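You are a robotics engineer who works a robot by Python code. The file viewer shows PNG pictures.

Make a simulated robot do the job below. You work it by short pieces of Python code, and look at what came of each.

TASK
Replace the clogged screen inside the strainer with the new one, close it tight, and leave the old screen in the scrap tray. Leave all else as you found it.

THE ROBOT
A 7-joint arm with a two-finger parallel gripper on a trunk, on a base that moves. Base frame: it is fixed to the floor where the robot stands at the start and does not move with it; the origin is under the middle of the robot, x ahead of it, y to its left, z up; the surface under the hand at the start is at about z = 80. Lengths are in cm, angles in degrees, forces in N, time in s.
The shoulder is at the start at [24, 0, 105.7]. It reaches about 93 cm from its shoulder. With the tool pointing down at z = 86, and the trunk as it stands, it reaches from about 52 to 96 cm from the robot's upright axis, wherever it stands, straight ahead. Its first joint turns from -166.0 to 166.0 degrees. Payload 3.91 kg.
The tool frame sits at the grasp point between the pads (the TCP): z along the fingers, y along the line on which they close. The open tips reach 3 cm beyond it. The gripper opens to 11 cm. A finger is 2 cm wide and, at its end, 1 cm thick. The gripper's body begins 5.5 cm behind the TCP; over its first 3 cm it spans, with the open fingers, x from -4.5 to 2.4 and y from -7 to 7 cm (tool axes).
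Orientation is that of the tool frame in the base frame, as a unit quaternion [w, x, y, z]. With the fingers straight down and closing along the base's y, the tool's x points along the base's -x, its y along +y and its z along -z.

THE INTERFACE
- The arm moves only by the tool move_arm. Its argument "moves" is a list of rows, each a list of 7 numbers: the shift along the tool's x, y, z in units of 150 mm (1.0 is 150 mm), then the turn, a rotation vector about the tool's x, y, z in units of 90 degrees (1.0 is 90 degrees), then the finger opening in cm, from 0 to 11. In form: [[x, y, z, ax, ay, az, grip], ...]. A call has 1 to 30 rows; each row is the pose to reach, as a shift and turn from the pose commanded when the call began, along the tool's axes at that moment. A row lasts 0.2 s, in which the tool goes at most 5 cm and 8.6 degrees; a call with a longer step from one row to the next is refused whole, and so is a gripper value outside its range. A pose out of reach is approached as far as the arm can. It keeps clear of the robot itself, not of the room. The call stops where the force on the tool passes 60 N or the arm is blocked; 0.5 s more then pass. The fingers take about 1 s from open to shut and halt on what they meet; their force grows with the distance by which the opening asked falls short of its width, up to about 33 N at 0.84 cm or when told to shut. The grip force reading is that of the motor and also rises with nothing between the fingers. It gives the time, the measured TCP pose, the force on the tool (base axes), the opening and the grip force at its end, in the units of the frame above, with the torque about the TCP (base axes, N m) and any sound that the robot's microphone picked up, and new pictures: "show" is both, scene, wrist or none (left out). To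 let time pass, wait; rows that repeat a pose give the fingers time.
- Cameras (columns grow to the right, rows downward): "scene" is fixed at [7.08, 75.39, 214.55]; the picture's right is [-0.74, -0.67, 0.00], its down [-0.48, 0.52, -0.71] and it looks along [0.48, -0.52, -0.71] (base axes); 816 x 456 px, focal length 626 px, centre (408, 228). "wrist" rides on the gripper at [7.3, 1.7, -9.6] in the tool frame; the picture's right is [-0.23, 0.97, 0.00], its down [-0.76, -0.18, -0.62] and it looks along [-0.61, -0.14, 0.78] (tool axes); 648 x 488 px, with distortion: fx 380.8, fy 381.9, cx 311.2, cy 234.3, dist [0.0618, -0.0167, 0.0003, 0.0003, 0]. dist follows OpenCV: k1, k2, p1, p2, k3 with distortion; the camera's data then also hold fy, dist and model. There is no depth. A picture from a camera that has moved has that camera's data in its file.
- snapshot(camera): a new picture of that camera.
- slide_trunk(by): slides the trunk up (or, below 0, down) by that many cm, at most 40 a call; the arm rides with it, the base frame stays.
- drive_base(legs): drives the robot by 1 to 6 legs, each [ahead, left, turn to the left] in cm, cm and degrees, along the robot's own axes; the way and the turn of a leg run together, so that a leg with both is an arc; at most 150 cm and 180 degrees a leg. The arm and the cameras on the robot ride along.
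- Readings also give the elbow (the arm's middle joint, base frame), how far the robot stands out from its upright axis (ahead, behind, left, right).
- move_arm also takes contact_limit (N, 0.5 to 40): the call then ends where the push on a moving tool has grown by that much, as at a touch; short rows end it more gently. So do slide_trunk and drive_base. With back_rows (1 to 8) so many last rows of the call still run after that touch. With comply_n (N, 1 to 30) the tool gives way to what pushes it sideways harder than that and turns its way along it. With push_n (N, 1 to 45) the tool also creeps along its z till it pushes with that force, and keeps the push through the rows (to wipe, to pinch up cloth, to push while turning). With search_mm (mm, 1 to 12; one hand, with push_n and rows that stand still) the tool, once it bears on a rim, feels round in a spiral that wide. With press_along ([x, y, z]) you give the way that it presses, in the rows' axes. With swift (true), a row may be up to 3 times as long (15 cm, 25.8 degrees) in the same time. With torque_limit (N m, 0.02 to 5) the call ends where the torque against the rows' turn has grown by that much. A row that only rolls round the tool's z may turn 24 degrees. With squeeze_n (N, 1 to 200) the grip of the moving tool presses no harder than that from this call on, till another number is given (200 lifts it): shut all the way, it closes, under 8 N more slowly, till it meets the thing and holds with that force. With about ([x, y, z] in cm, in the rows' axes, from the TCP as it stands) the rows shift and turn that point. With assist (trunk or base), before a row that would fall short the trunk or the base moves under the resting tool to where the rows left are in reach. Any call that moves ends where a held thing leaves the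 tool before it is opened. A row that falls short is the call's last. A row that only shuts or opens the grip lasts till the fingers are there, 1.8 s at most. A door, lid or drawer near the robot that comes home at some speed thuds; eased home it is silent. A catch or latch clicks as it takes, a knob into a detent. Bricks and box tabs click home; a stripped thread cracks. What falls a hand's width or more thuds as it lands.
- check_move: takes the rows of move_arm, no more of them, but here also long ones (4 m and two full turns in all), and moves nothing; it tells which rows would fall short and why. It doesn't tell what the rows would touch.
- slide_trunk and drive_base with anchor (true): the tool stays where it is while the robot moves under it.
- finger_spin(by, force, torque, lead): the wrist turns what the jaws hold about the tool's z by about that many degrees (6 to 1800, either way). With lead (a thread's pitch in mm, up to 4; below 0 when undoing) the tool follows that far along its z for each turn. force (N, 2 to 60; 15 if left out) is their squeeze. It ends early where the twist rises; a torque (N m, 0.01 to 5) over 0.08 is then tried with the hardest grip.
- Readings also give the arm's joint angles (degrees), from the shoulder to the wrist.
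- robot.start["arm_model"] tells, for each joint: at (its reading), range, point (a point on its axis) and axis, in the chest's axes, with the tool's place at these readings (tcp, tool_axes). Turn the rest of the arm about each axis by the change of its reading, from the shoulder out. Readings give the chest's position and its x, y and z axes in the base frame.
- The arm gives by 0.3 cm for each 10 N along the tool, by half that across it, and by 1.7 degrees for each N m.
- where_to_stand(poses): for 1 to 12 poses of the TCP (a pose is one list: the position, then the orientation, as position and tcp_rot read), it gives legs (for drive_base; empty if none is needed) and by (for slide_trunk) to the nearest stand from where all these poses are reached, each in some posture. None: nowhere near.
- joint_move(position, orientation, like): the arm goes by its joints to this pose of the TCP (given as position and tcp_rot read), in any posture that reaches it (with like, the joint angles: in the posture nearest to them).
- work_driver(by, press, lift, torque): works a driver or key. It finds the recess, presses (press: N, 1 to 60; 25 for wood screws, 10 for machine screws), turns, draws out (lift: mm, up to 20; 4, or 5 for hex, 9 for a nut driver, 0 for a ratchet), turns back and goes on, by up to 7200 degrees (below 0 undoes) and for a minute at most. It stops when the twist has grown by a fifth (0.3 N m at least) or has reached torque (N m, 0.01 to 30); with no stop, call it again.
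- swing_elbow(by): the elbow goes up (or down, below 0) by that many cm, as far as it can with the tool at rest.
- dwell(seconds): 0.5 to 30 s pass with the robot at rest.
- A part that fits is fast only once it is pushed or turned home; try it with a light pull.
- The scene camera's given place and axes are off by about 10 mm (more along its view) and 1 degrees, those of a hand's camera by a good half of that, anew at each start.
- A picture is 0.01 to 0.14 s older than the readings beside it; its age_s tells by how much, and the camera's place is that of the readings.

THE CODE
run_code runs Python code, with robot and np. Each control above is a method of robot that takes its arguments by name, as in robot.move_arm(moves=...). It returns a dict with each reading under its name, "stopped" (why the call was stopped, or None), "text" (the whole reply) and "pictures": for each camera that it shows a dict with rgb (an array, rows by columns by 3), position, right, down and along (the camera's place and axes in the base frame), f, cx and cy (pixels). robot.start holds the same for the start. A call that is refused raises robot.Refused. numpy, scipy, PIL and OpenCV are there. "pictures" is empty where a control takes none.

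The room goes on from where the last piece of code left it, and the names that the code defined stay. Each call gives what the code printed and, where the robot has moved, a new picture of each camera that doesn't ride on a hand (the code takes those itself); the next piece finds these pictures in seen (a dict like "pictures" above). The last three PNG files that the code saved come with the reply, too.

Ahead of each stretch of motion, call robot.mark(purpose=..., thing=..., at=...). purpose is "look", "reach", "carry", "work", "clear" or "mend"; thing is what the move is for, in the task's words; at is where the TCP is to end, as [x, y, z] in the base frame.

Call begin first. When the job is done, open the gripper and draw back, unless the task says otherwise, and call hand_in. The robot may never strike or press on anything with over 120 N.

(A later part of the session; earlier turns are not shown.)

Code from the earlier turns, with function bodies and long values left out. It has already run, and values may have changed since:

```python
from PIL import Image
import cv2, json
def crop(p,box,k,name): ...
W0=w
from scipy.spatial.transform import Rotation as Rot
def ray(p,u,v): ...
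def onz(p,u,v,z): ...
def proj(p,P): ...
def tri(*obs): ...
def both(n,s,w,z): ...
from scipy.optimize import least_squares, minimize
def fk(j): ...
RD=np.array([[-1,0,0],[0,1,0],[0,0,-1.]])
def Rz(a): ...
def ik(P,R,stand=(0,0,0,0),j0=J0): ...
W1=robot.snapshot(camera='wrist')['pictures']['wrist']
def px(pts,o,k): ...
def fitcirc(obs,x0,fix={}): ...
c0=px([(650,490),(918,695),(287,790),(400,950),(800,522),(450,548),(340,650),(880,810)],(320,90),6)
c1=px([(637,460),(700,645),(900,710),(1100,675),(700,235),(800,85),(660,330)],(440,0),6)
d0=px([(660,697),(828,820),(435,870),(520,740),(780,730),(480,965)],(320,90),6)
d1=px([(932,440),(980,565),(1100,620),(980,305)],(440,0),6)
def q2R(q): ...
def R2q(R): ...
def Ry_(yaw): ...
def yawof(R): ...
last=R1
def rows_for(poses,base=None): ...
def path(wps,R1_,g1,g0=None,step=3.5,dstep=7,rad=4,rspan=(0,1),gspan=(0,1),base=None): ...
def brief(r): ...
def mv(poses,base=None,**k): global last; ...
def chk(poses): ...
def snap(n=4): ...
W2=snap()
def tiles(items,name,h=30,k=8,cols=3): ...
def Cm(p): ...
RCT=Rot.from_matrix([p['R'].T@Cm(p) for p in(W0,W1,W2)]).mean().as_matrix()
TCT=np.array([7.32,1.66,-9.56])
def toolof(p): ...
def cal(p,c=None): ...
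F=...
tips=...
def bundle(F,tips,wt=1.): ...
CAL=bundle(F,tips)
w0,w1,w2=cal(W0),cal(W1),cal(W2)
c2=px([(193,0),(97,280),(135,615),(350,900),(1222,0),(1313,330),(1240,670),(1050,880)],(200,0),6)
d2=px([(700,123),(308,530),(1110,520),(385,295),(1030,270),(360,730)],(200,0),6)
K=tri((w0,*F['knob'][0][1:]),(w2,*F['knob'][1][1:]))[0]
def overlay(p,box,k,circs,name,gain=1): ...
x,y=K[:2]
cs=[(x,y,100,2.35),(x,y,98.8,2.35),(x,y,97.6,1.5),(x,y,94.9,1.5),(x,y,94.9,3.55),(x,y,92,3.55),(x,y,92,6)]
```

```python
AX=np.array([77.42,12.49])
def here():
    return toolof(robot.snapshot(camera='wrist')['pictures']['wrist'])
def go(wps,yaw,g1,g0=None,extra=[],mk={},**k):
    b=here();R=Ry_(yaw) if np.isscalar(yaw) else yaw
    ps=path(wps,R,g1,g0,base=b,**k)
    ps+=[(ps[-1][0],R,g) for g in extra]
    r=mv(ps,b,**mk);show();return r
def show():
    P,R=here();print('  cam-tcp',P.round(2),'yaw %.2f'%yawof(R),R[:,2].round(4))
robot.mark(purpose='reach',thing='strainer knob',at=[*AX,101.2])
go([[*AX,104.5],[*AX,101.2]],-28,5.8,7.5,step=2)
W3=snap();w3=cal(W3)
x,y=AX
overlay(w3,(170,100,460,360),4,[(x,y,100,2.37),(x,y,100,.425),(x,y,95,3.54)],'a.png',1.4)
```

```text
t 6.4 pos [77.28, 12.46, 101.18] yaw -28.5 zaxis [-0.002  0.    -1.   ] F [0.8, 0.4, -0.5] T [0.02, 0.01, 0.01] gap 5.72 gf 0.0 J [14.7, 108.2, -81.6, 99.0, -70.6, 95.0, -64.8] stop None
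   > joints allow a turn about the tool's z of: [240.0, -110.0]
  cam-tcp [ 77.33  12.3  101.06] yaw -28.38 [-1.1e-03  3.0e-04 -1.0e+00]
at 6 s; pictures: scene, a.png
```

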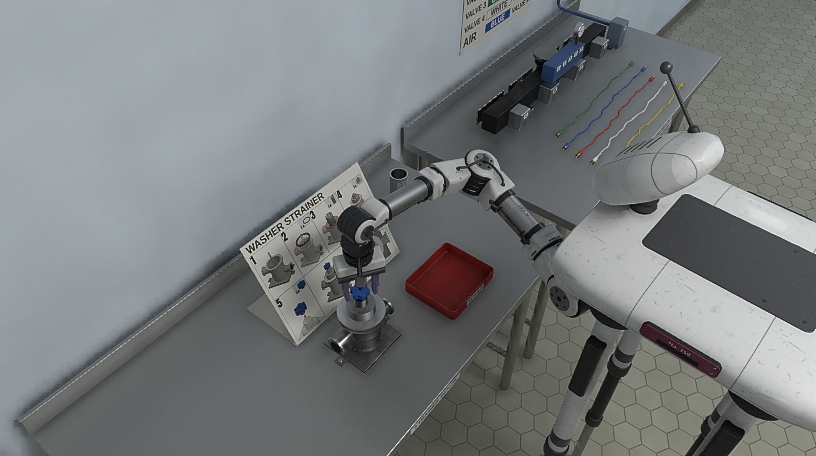

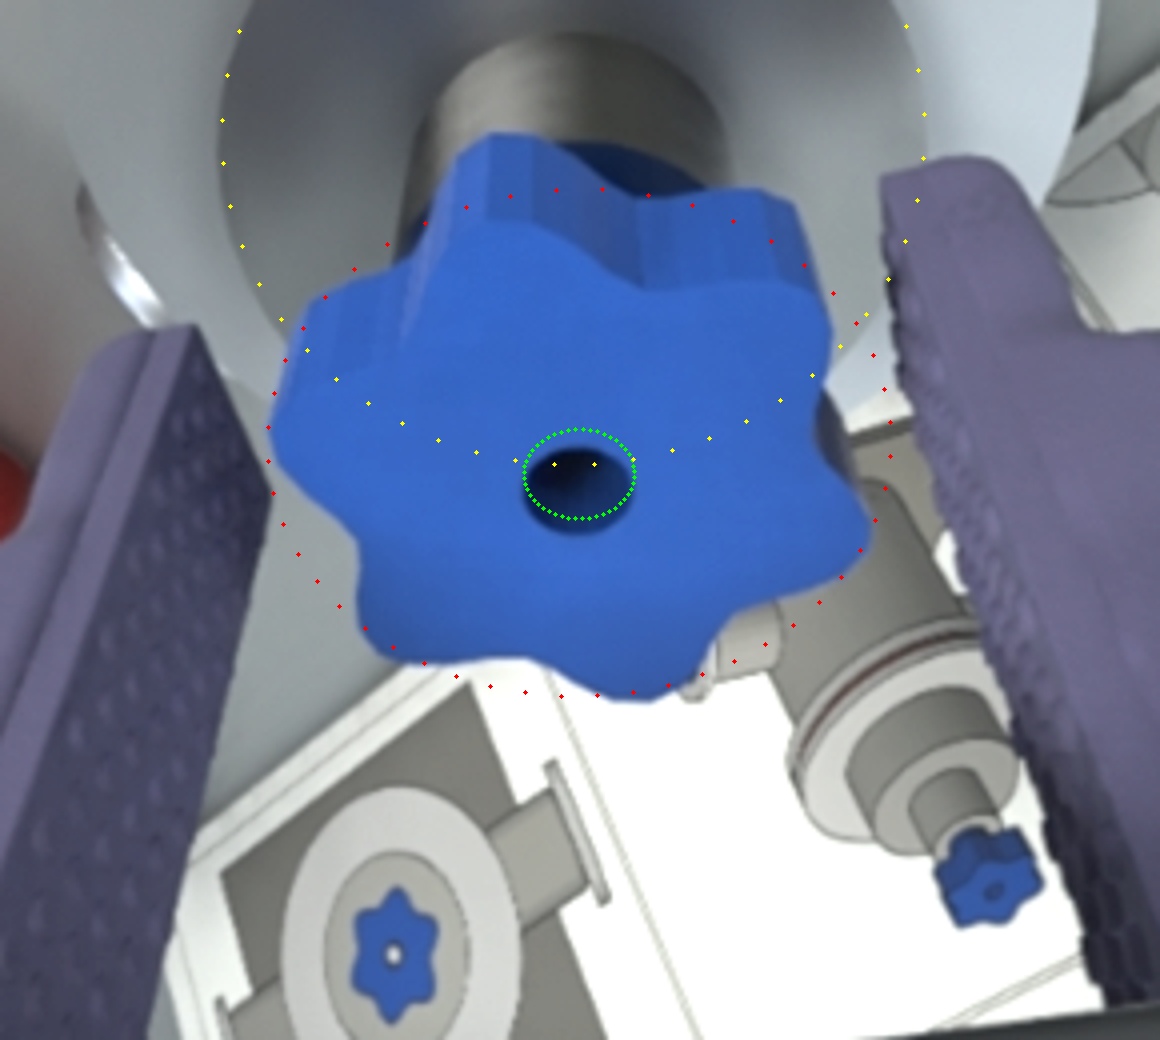

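```python
def at(p,P,R,c=None):
    c=CAL if c is None else c
    C=R@Rot.from_rotvec(np.radians(c[3:6])).as_matrix()@RCT
    q=dict(p);q.update(position=np.array(P)+R@(TCT+c[:3]),right=C[:,0],down=C[:,1],along=C[:,2],TP=np.array(P),TR=R);return q
def intool(p): return at(p,np.zeros(3),np.eye(3))
w3c=at(W3,[*AX,101.2],Ry_(-28))
h3=(170+578/4,100+490/4)
print(tri((w2,*F['knob'][1][1:]),(w3c,*h3)),tri((w0,*F['knob'][0][1:]),(w2,*F['knob'][1][1:]),(w3c,*h3)))
print(tri((w0,*F['knob'][0][1:]),(w2,*F['knob'][1][1:]),(w3,*h3)))
t3=intool(W3)
for z in(.8,1.0,1.2):
    c=onz(t3,*h3,z);print(z,c.round(2),[np.linalg.norm(onz(t3,*uv,z)-c).round(2) for uv in px([(505,222),(812,297),(862,555),(635,702),(385,655),(275,420)],(170,100),4)])
print(proj(t3,[[sx*.96,sy*(2.86+.02),2.97] for sy in(-1,1) for sx in(1,-1)]).round(1), px([(196,323),(272,493),(879,178),(900,385)],(170,100),4))
```

```text
(array([ 77.37,  12.65, 100.42]), [0.1, 0.1]) (array([77.56, 12.49, 99.93]), [0.1, 0.09, 0.15])
(array([ 77.43,  12.47, 100.03]), [0.09, 0.02, 0.08])
0.8 [0.07 0.21 0.8 ] [np.float64(2.27), np.float64(2.29), np.float64(2.3), np.float64(2.29), np.float64(2.31), np.float64(2.29)]
1.0 [-0.08  0.18  1.  ] [np.float64(2.32), np.float64(2.34), np.float64(2.35), np.float64(2.34), np.float64(2.36), np.float64(2.34)]
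1.2 [-0.23  0.14  1.2 ] [np.float64(2.36), np.float64(2.39), np.float64(2.41), np.float64(2.39), np.float64(2.41), np.float64(2.39)]
[[219.7 180.5]
 [239.2 224.2]
 [389.  144.1]
 [394.5 193.7]] [[219.   180.75]
 [238.   223.25]
 [389.75 144.5 ]
 [395.   196.25]]
at 6 s; pictures: none, as the robot has not moved
```

```python
def raw(rows,**k):
    """rows in cm / degrees, tool axes"""
    global last
    last=robot.move_arm(moves=[[r[0]/15,r[1]/15,r[2]/15,r[3]/90,r[4]/90,r[5]/90,r[6]] for r in rows],**k);brief(last);show();return last
raw([[-.1,.16,0,0,0,0,5.2],[-.1,.16,0,0,0,0,0]])
W4=snap();overlay(intool(W4),(170,100,460,360),4,[(0,0,1.06,2.37),(0,0,1.06,.425)],'a.png',1.4)
```

```text
t 7.4 pos [77.48, 12.61, 101.26] yaw -28.5 zaxis [ 0.     0.002 -1.   ] F [-1.3, 1.6, 0.4] T [-0.04, 0.12, -0.02] gap 4.34 gf 33.3 J [14.5, 108.2, -81.7, 98.7, -70.6, 95.0, -65.0] stop None
   > joints allow a turn about the tool's z of: [240.0, -110.0]
  cam-tcp [ 77.32  12.51 101.12] yaw -28.35 [-8.0e-04  2.1e-03 -1.0e+00]
at 7 s; pictures: scene, a.png
```

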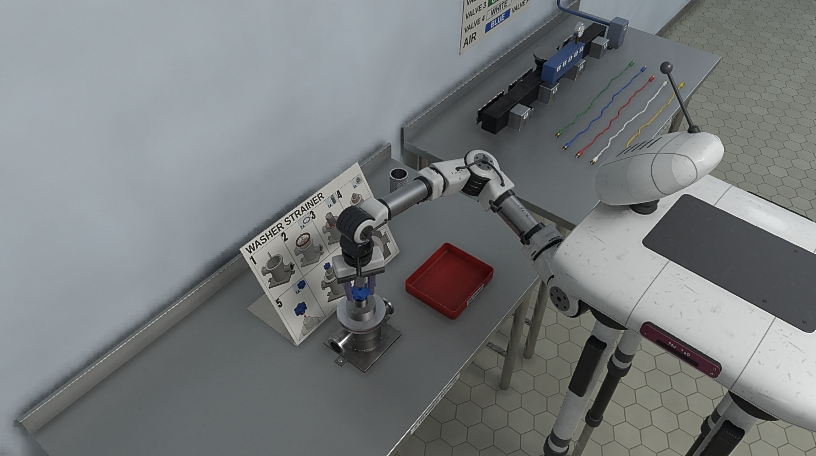

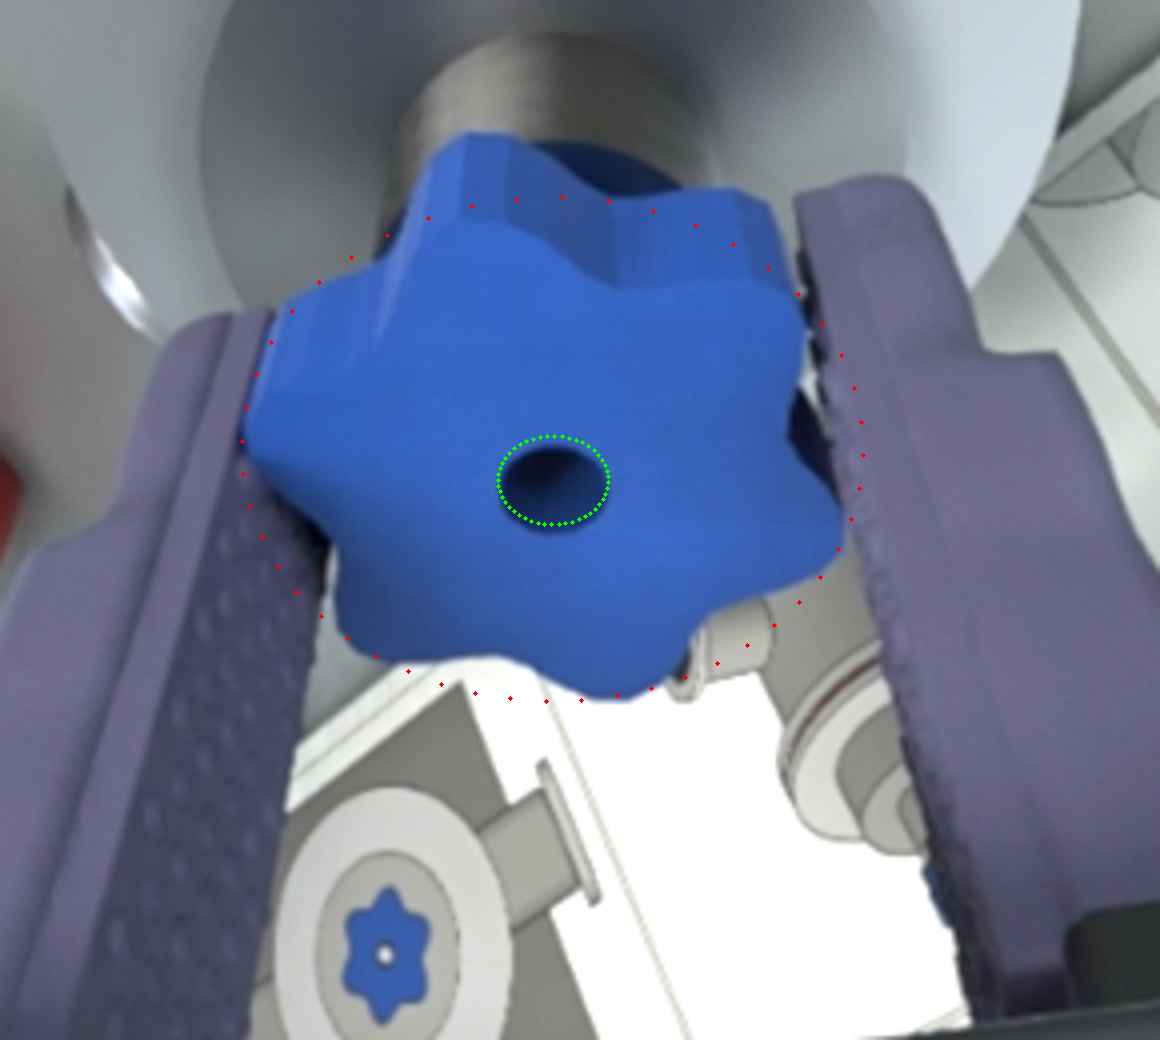

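```python
robot.mark(purpose='work',thing='strainer knob',at=[*AX,101.2])
raw([[0,0,0,0,0,-a,0] for a in(3,7,12)])
W5=snap();overlay(intool(W5),(170,100,460,360),4,[(0,0,1.06,2.37),(0,0,1.06,.425)],'a.png',1.4)
```

```text
t 8.4 pos [77.48, 12.61, 101.27] yaw -16.6 zaxis [-0.002  0.    -1.   ] F [-3.1, -2.0, 0.6] T [0.03, -0.03, -0.1] gap 4.34 gf 33.3 J [14.2, 107.0, -80.8, 98.6, -71.6, 96.2, -76.6] stop None
   > joints allow a turn about the tool's z of: [250.0, -90.0]
  cam-tcp [ 77.38  12.51 101.09] yaw -16.38 [-0.003  0.    -1.   ]
at 8 s; pictures: scene, a.png
```

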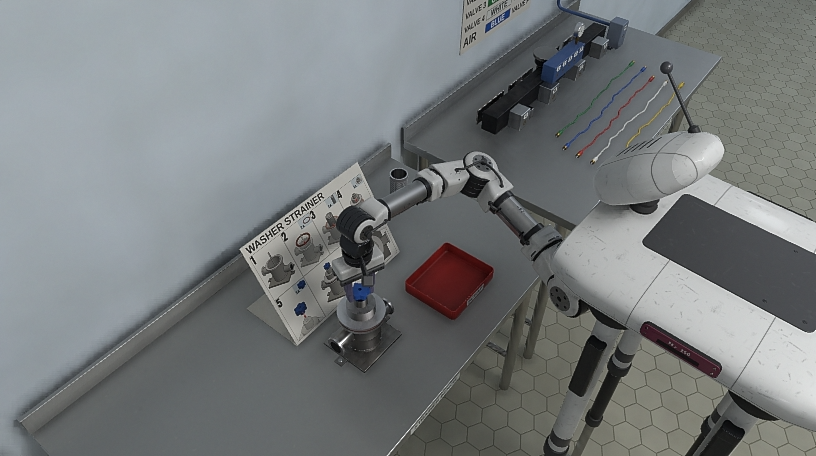

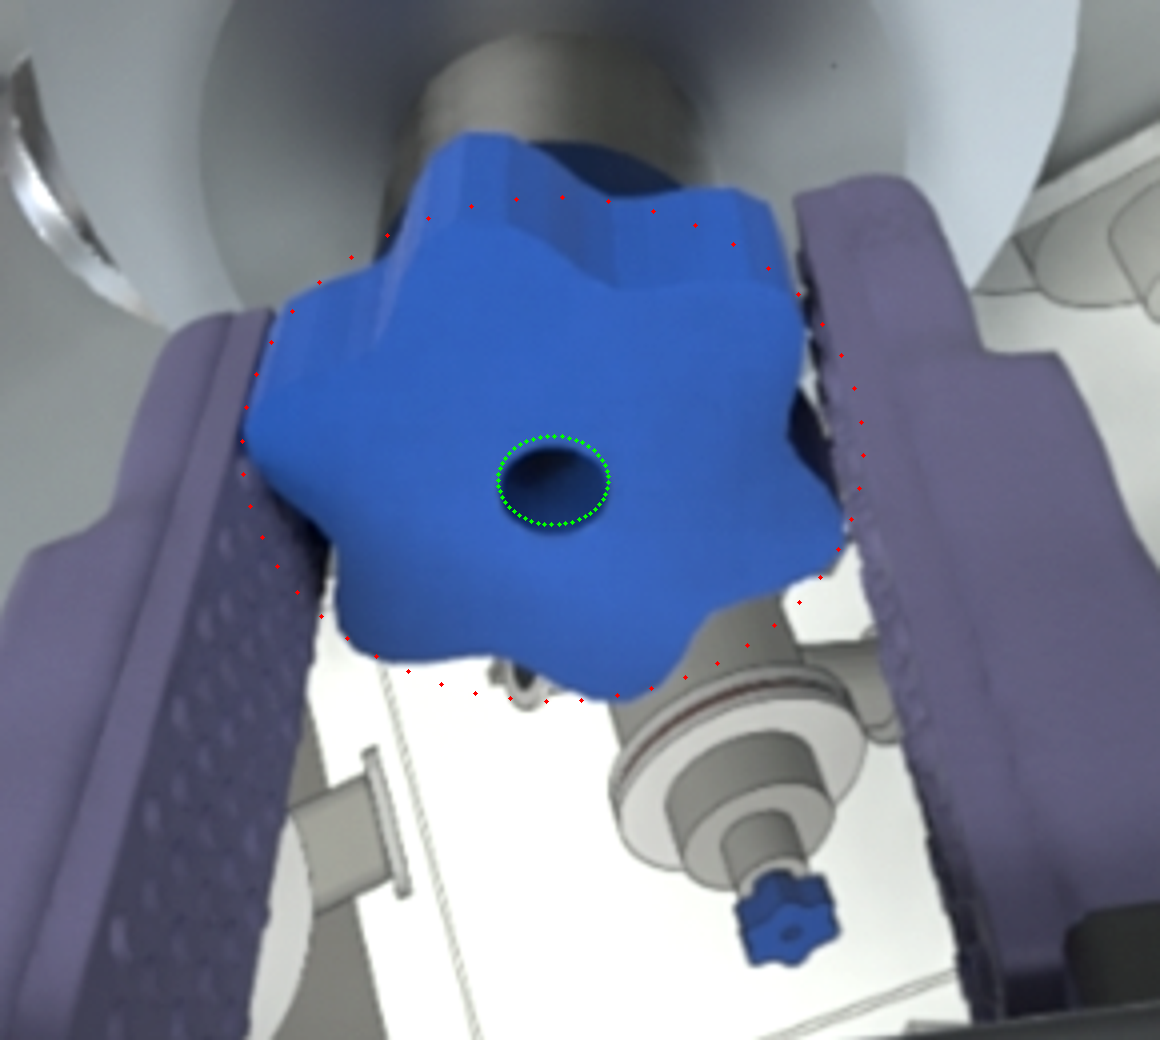

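```python
robot.mark(purpose='work',thing='strainer knob',at=[*AX,102.2])
last=robot.finger_spin(by=-720,lead=-1.25,force=20,torque=0.6);brief(last);show()
W6=snap();overlay(intool(W6),(170,100,460,360),4,[(0,0,1.06,2.37),(0,0,1.06,.425)],'a.png',1.4)
```

```text
t 41.8 pos [77.43, 12.68, 101.7] yaw -16.8 zaxis [-0.009 -0.003 -1.   ] F [0.0, 0.1, 0.7] T [-0.03, 0.04, 0.01] gap 6.67 gf 0.1 J [13.9, 107.0, -80.3, 97.9, -71.3, 97.2, -76.6] stop None
   > mean force: [-0.53, -0.32, -3.04]
   > fingers rolled: -720.0
   > strokes: 5
  cam-tcp [ 77.36  12.54 101.62] yaw -16.65 [-0.0064 -0.0033 -1.    ]
at 42 s; pictures: scene, a.png
```

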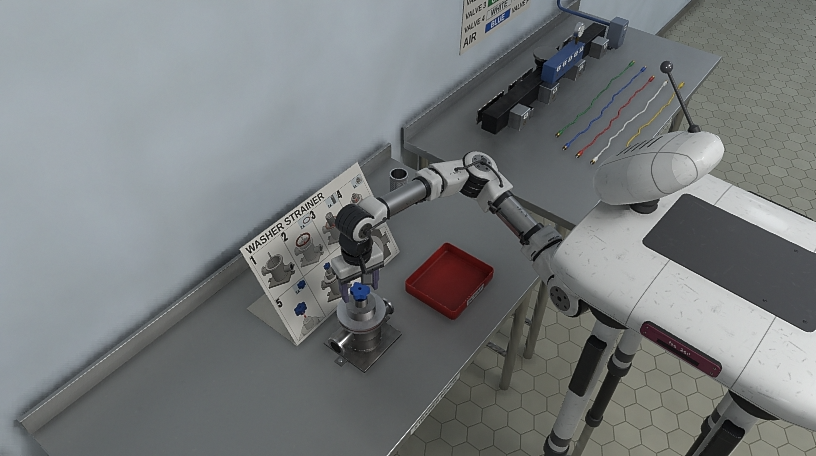

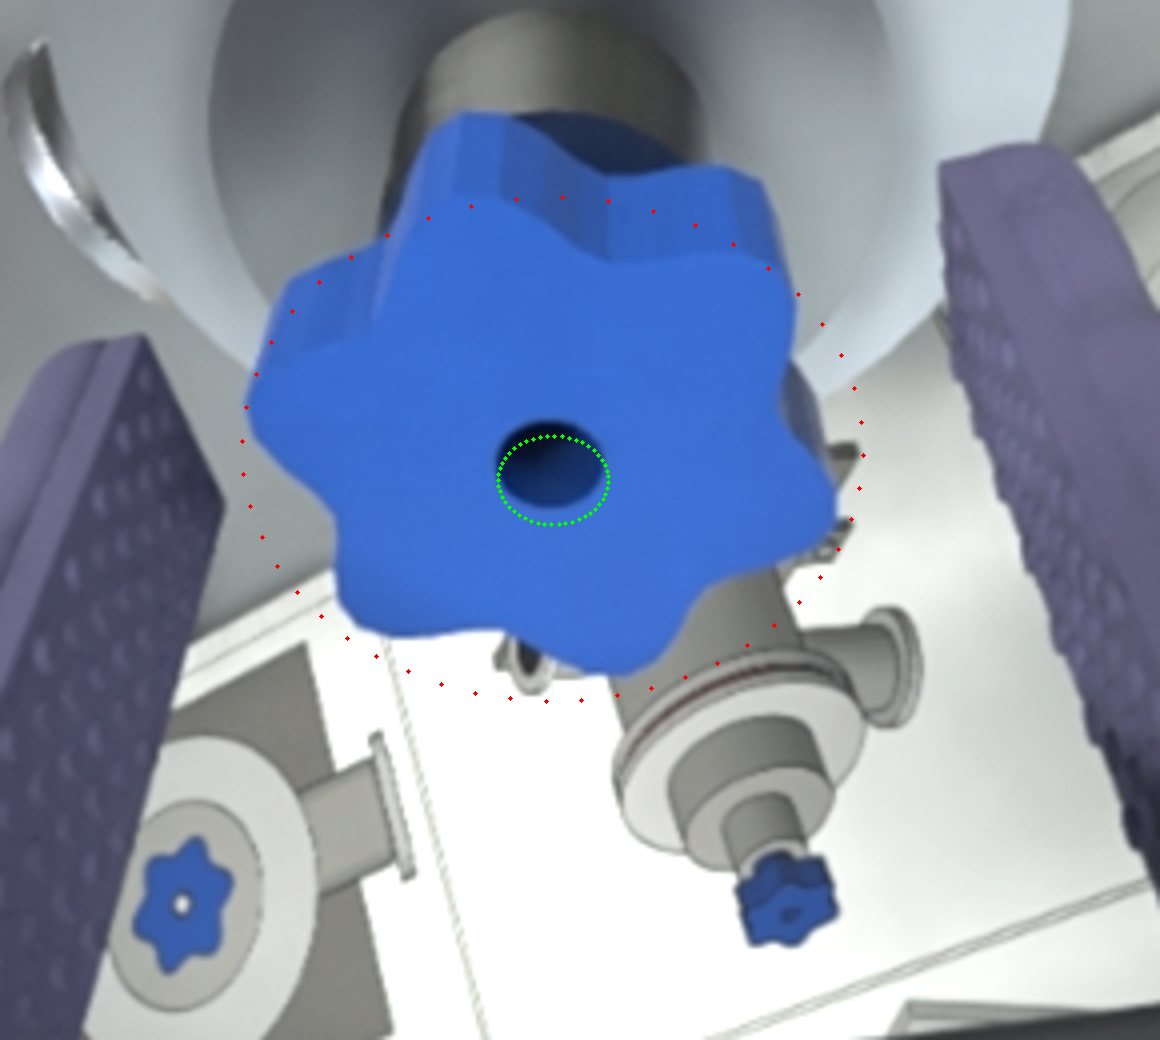

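```python
def depth_on_axis(p,uv,xy=(0,0)):
    o,d=ray(intool(p),*uv);t=((np.array(xy)-o[:2])@d[:2])/(d[:2]@d[:2]);return (o+t*d).round(3)
print(depth_on_axis(W5,(170+552/4,100+489/4)),depth_on_axis(W6,(170+550/4,100+463/4)))
P,R=here();rv=np.degrees(Rot.from_matrix(R.T@Ry_(yawof(R))).as_rotvec());print(rv)
raw([[0,0,.3,rv[0],rv[1],0,5.6],[0,0,.3,rv[0],rv[1],0,0]])
last=robot.finger_spin(by=-1800,lead=-1.25,force=20,torque=0.6);brief(last);show()
W7=snap();overlay(intool(W7),(170,100,460,360),4,[(0,0,1.06,2.37),(0,0,1.06,.425)],'a.png',1.4)
```

```text
[ 0.002 -0.01   0.964] [ 0.006 -0.026  1.301]
[-0.28880592 -0.29688096  0.00074823]
t 43.2 pos [77.47, 12.71, 101.37] yaw -16.8 zaxis [-0.003 -0.004 -1.   ] F [2.1, -2.9, 0.3] T [-0.03, -0.01, 0.01] gap 4.31 gf 33.5 J [14.0, 106.8, -80.5, 98.2, -71.7, 96.8, -76.4] stop None
   > joints allow a turn about the tool's z of: [250.0, -90.0]
  cam-tcp [ 77.48  12.53 101.42] yaw -16.57 [-0.0025 -0.0039 -1.    ]
t 75.0 pos [77.4, 12.66, 102.12] yaw 53.2 zaxis [ 0.015 -0.004 -1.   ] F [0.2, 0.2, 0.2] T [-0.01, -0.01, -0.01] gap 4.37 gf 17.5 J [13.2, 103.4, -76.6, 98.5, -75.3, 101.1, -145.0] stop it has come off its thread and is still held
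   > fingers rolled: -790.0
   > strokes: 5
   > stopped: it has come off its thread and is still held
  cam-tcp [ 77.28  12.58 101.99] yaw 53.49 [ 0.0144 -0.0048 -0.9999]
at 75 s; pictures: scene, a.png
```

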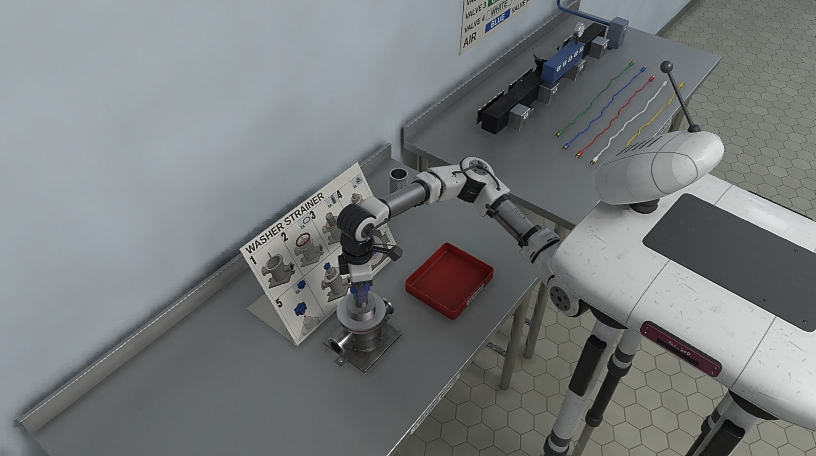

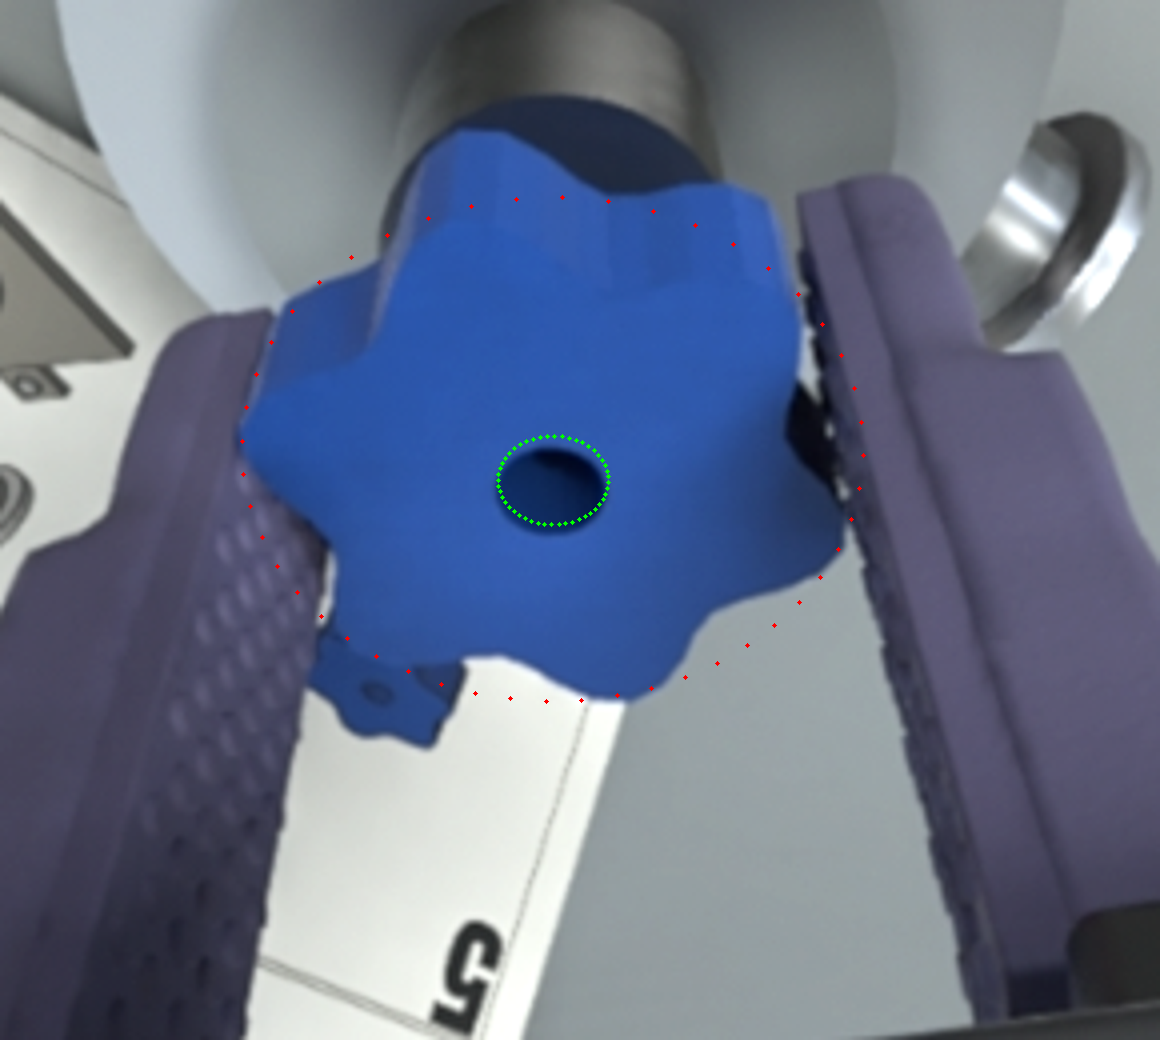

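```python
print([onz(w0,u,v,80).round(1) for u,v in[(0,88),(120,43),(245,1)]], onz(w0,320+785/6,90+88/6,80.4).round(1))
KP=np.array([62.5,6.0]);CP=np.array([62.5,23.0])
for P in (KP,CP):
    chk(path([[*AX,107.5],[*P,107.5],[*P,83.3]],Ry_(0),0,rad=[(2.5,5),(7,10)]))
    print(ik([*P,83.5],RD,(13.8,-17.8,0,0),np.array(last['joint angles'])))
print(last['text'])
```

```text
[array([ 55.8, -33.8,  80. ]), array([ 54.3, -17.3,  80. ]), array([53.6, -2.1, 80. ])] [69.9 19.4 80.4]
every row is in reach
(array([ 23.32117241,  88.86020738, -92.53503335, 134.56102786,
       -92.592817  ,  88.9961284 , -68.71345025]), np.float64(0.0002512277724601075), array([ 72.28994284, -28.81537369, 104.78753559]))
every row is in reach
(array([ -4.50554297,  89.06054761, -91.78468158, 108.67967379,
       -91.46386321,  88.61181162, -66.78370775]), np.float64(0.0002120717986776794), array([ 73.4528337 , -11.46304008, 104.95945481]))
time: 75.0
position: [77.4, 12.66, 102.12]
tcp_rot: [0.006, -0.448, 0.894, -0.005]
force: [0.2, 0.2, 0.2]
ft_torque: [-0.01, -0.01, -0.01]
finger_gap: 4.37
gripper_force: 17.5
joint angles: [13.2, 103.4, -76.6, 98.5, -75.3, 101.1, -145.0]
elbow: [72.73, -22.52, 115.06]
trunk travel left (down, up): [-57.3, 11.0]
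robot x, y, heading: [13.79, -17.82, 0.1]
stands out: [69.2, 34.0, 35.7, 34.0]
chest position: [28.06, -17.83, 105.92]
chest axes: [[1.0, 0.0019, 0.0], [-0.0019, 1.0, 0.0], [0.0, 0.0, 1.0]]
fingers rolled: -790.0
strokes: 5
stopped: it has come off its thread and is still held
at 75 s; pictures: scene
```

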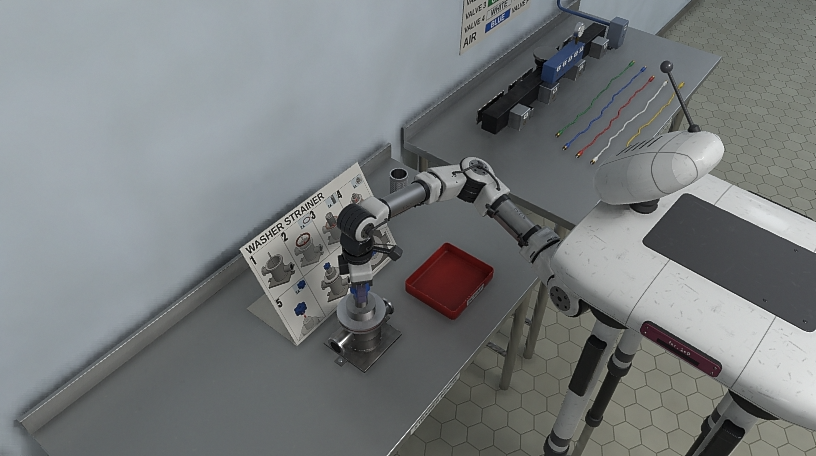

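```python
def here():
    P,R=toolof(robot.snapshot(camera='wrist')['pictures']['wrist'])
    P2,R2=np.array(last['position']),q2R(last['tcp_rot'])
    return (P+np.array([.04,.12,.11])+P2)/2,Rot.from_matrix([R,R2]).mean().as_matrix()
AX=np.array([77.45,12.64])   # axis in the frame of the pose readings
robot.mark(purpose='carry',thing='strainer knob',at=[*KP,83.5])
P,R=here()
r=go([[P[0],P[1],104.2]],R,0,step=1.2,mk=dict(contact_limit=8))
if not r['stopped']:
    go([[*AX,107],[*KP,107],[*KP,85.2]],0,0,rad=[(2.5,5),(6,10)],rspan=(.03,.6))
W8=snap();overlay(intool(W8),(170,60,460,360),4,[(0,0,1.06,2.37),(0,0,1.06,.425)],'a.png',1.4)
```

```text
t 76.5 pos [77.47, 12.62, 104.17] yaw 53.2 zaxis [ 0.015 -0.004 -1.   ] F [0.0, -0.5, -0.3] T [0.05, 0.01, -0.01] gap 4.37 gf 32.2 J [12.8, 105.0, -75.1, 96.9, -73.8, 102.7, -145.4] stop None
   > joints allow a turn about the tool's z of: [320.0, -20.0]
  cam-tcp [ 77.38  12.6  104.15] yaw 53.34 [ 0.0149 -0.0045 -0.9999]
t 79.8 pos [62.3, 5.98, 85.33] yaw 0.1 zaxis [ 0.002  0.    -1.   ] F [-0.1, 0.3, 0.3] T [-0.01, -0.01, 0.01] gap 4.37 gf 32.0 J [22.8, 100.4, -94.1, 135.0, -85.6, 79.8, -68.6] stop None
   > joints allow a turn about the tool's z of: [240.0, -100.0]
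  cam-tcp [62.38  5.99 85.34] yaw 0.22 [ 2.2e-03 -8.0e-04 -1.0e+00]
at 80 s; pictures: scene, a.png
```

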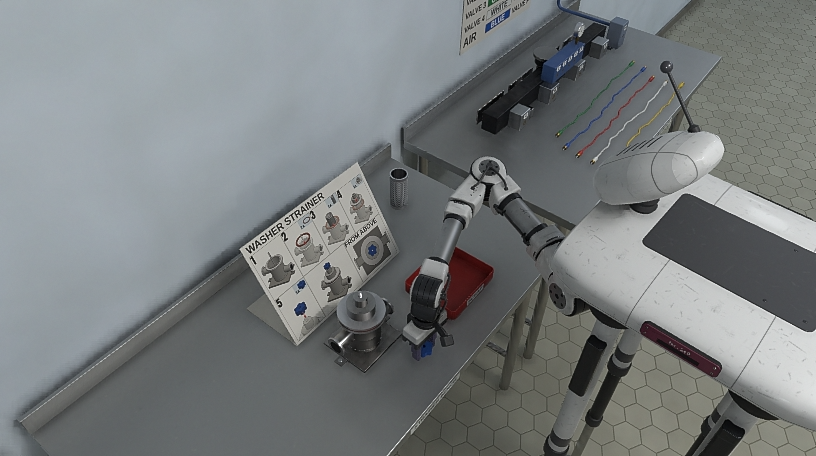

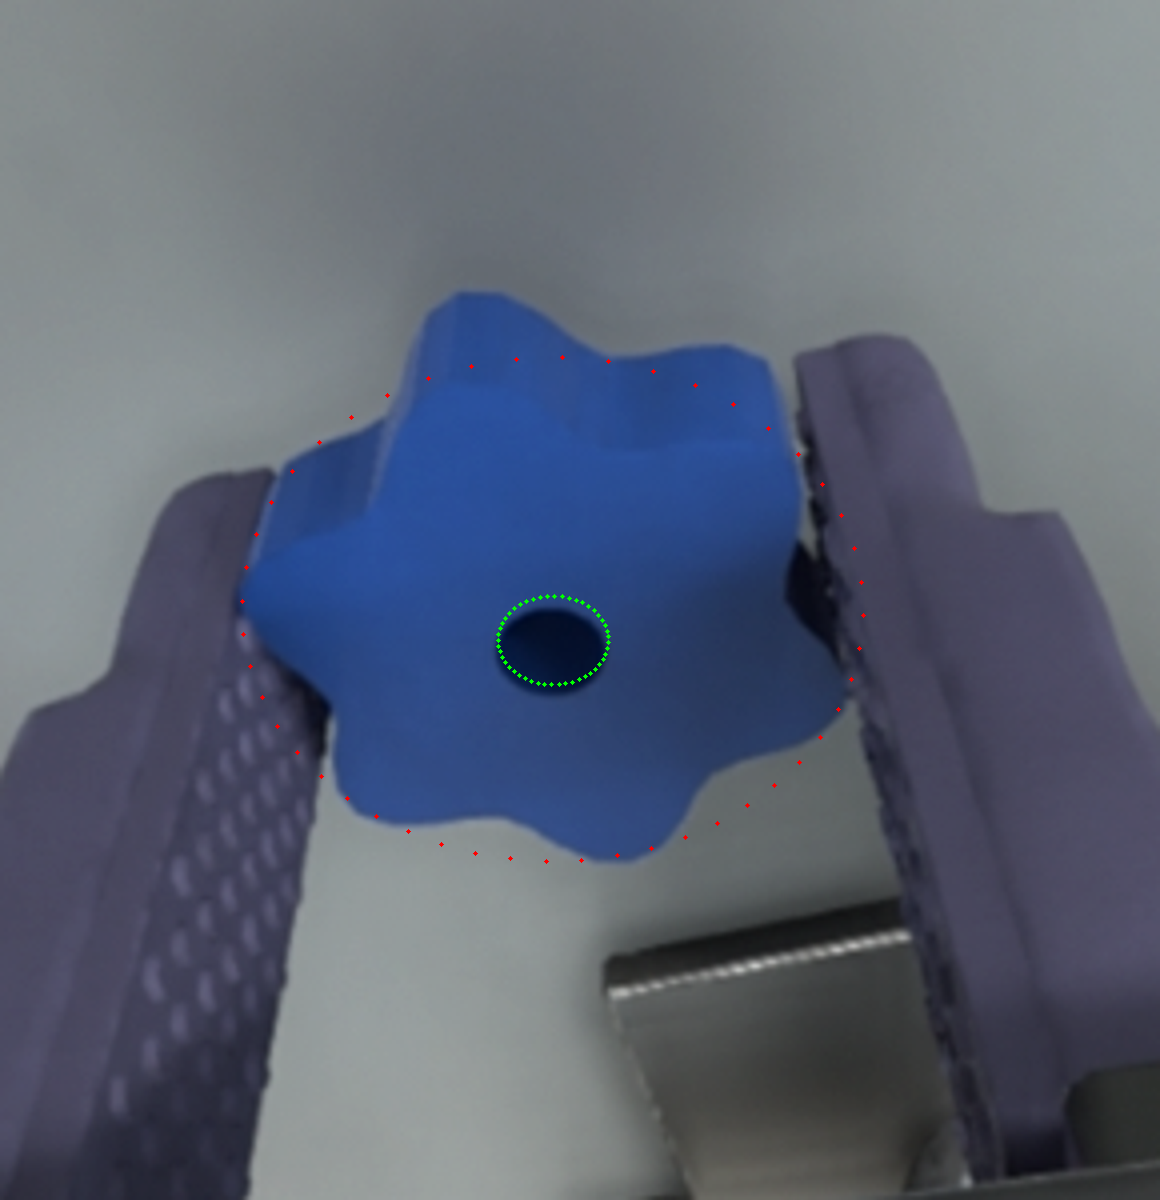

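```python
raw([[0,0,z,0,0,0,0] for z in np.r_[.5,1.0,np.arange(1.2,3.01,.2)]],contact_limit=3)
W9=snap();overlay(intool(W9),(170,60,460,360),4,[(0,0,1.06,2.37),(0,0,1.06,.425)],'a.png',1.4)
def scene(box,k,name,n=6):
    ps=[robot.snapshot(camera='scene')['pictures']['scene'] for i in range(n)]
    p=dict(ps[-1]);p['rgb']=np.mean([q['rgb'].astype(float) for q in ps],0).round().astype(np.uint8);crop(p,box,k,name);return p
scene((320,270,470,385),8,'b.png');
```

```text
t 81.9 pos [62.43, 5.99, 83.49] yaw 0.1 zaxis [ 0.002  0.    -1.   ] F [0.1, 0.1, -0.4] T [-0.03, -0.03, 0.04] gap 4.37 gf 32.3 J [22.3, 99.2, -97.2, 134.9, -88.6, 78.5, -68.2] stop stopped in row 8: the force on the tool changed by as much as was asked; the commanded pose now lies on the row's line, as far along as the tool got
   > joints allow a turn about the tool's z of: [240.0, -100.0]
   > stopped in row 8: the force on the tool changed by as much as was asked; the commanded pose now lies on the row's line, as far along as the tool got
  cam-tcp [62.5   5.94 83.46] yaw 0.19 [ 2.6e-03 -4.0e-04 -1.0e+00]
at 82 s; pictures: scene, a.png, b.png
```

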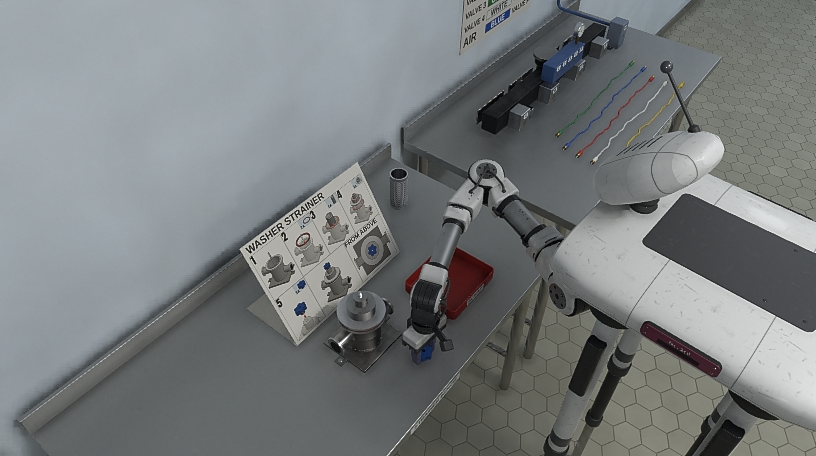

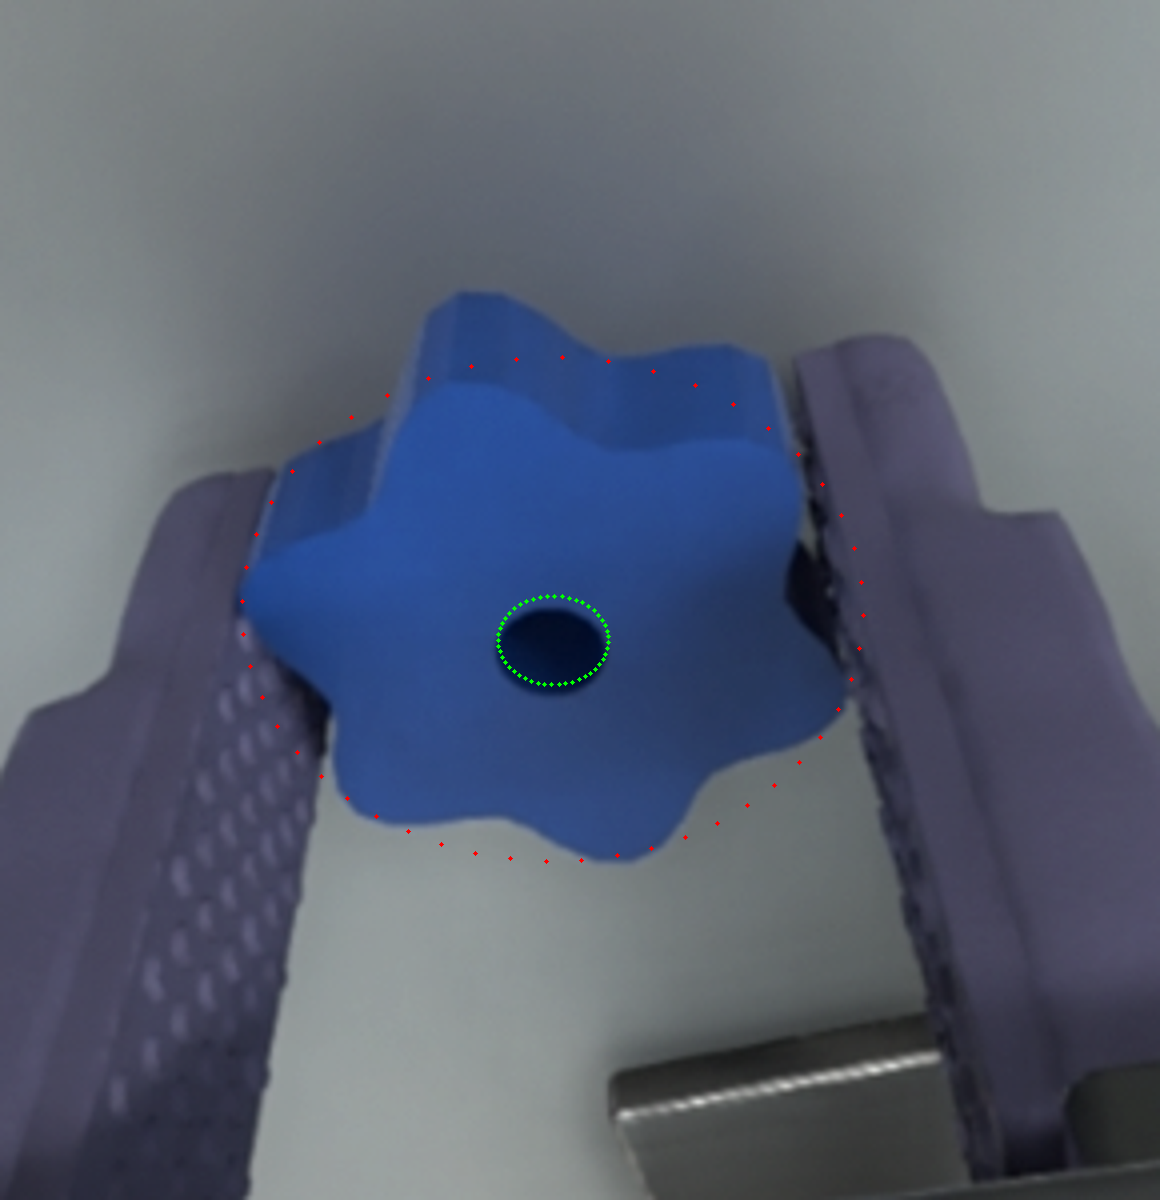

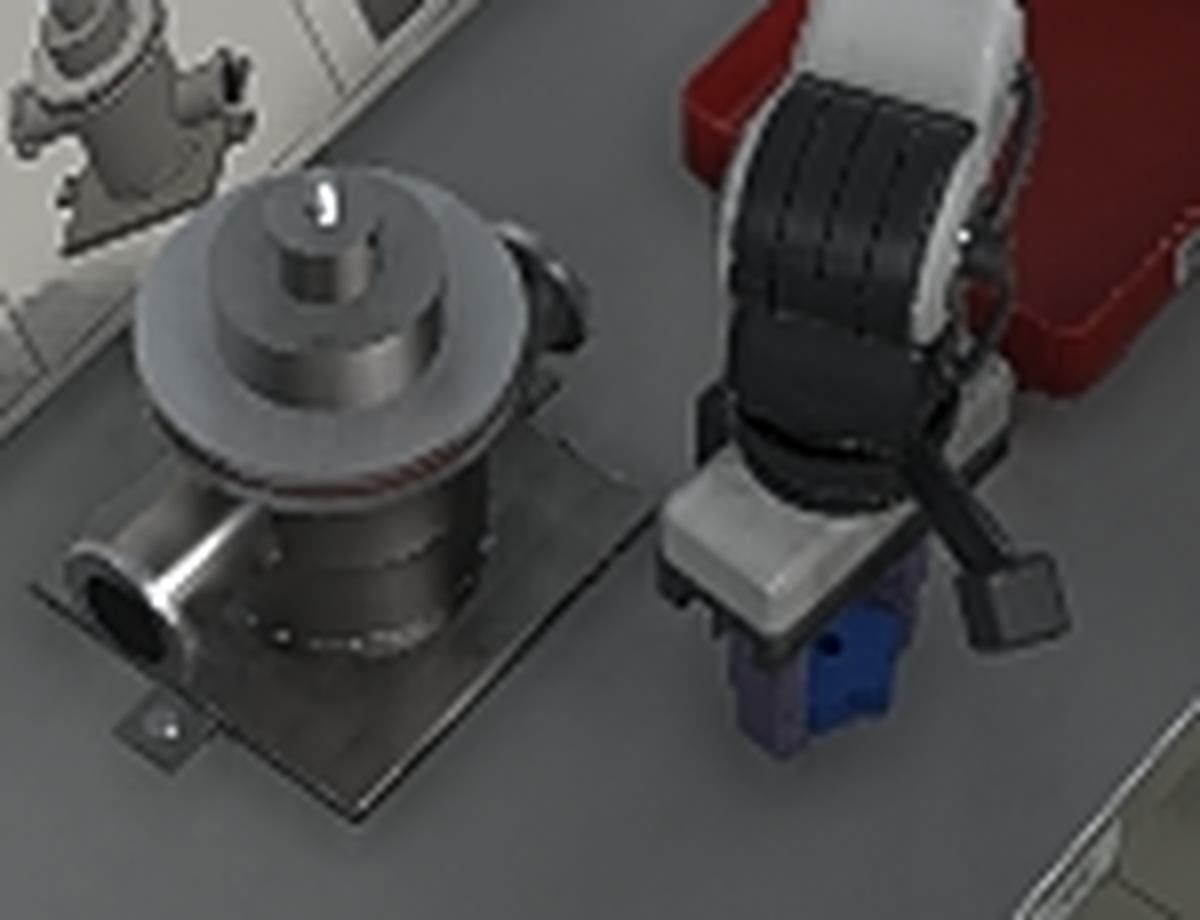

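```python
KPOSE=here();print(KPOSE[0])
robot.mark(purpose='clear',thing='strainer knob',at=[*KP,88])
raw([[0,0,0,0,0,0,6]])
W10=snap();overlay(intool(W10),(170,60,460,360),3,[(0,0,1.06,2.37),(0,0,1.06,.425)],'a.png',1.4)
robot.mark(purpose='reach',thing='strainer cover',at=[*AX,98.4])
go([[*KP,106],[*AX,106],[*AX,102.5]],0,6,rad=[(10,6),(6,3)])
W11=snap();w11=at(W11,*here());x,y=AX
overlay(w11,(150,0,480,300),4,[(x,y,97.5,1.6),(x,y,95,3.54),(x,y,92.15,6),(x,y,99,.4)],'b.png',1.4)
```

```text
[62.50455797  5.94378806 83.45765784]
t 82.7 pos [62.43, 5.98, 83.49] yaw 0.1 zaxis [ 0.002  0.    -1.   ] F [-0.5, 0.4, 0.1] T [0.01, 0.01, 0.0] gap 6.02 gf 0.0 J [22.3, 99.2, -97.2, 134.9, -88.6, 78.5, -68.2] stop None
   > mean force: [0.32, 0.11, -0.13]
   > joints allow a turn about the tool's z of: [240.0, -100.0]
  cam-tcp [62.5   5.94 83.46] yaw 0.20 [ 2.6e-03 -4.0e-04 -1.0e+00]
t 85.7 pos [77.62, 12.5, 102.59] yaw -0.5 zaxis [-0.002  0.    -1.   ] F [0.2, 0.7, 1.1] T [-0.01, 0.0, -0.03] gap 6.02 gf 0.1 J [13.9, 107.8, -79.9, 97.2, -70.8, 97.4, -93.5] stop None
   > joints allow a turn about the tool's z of: [270.0, -80.0]
  cam-tcp [ 77.67  12.53 102.6 ] yaw -0.34 [-1.6e-03 -2.0e-04 -1.0e+00]
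at 86 s; pictures: scene, a.png, b.png
```

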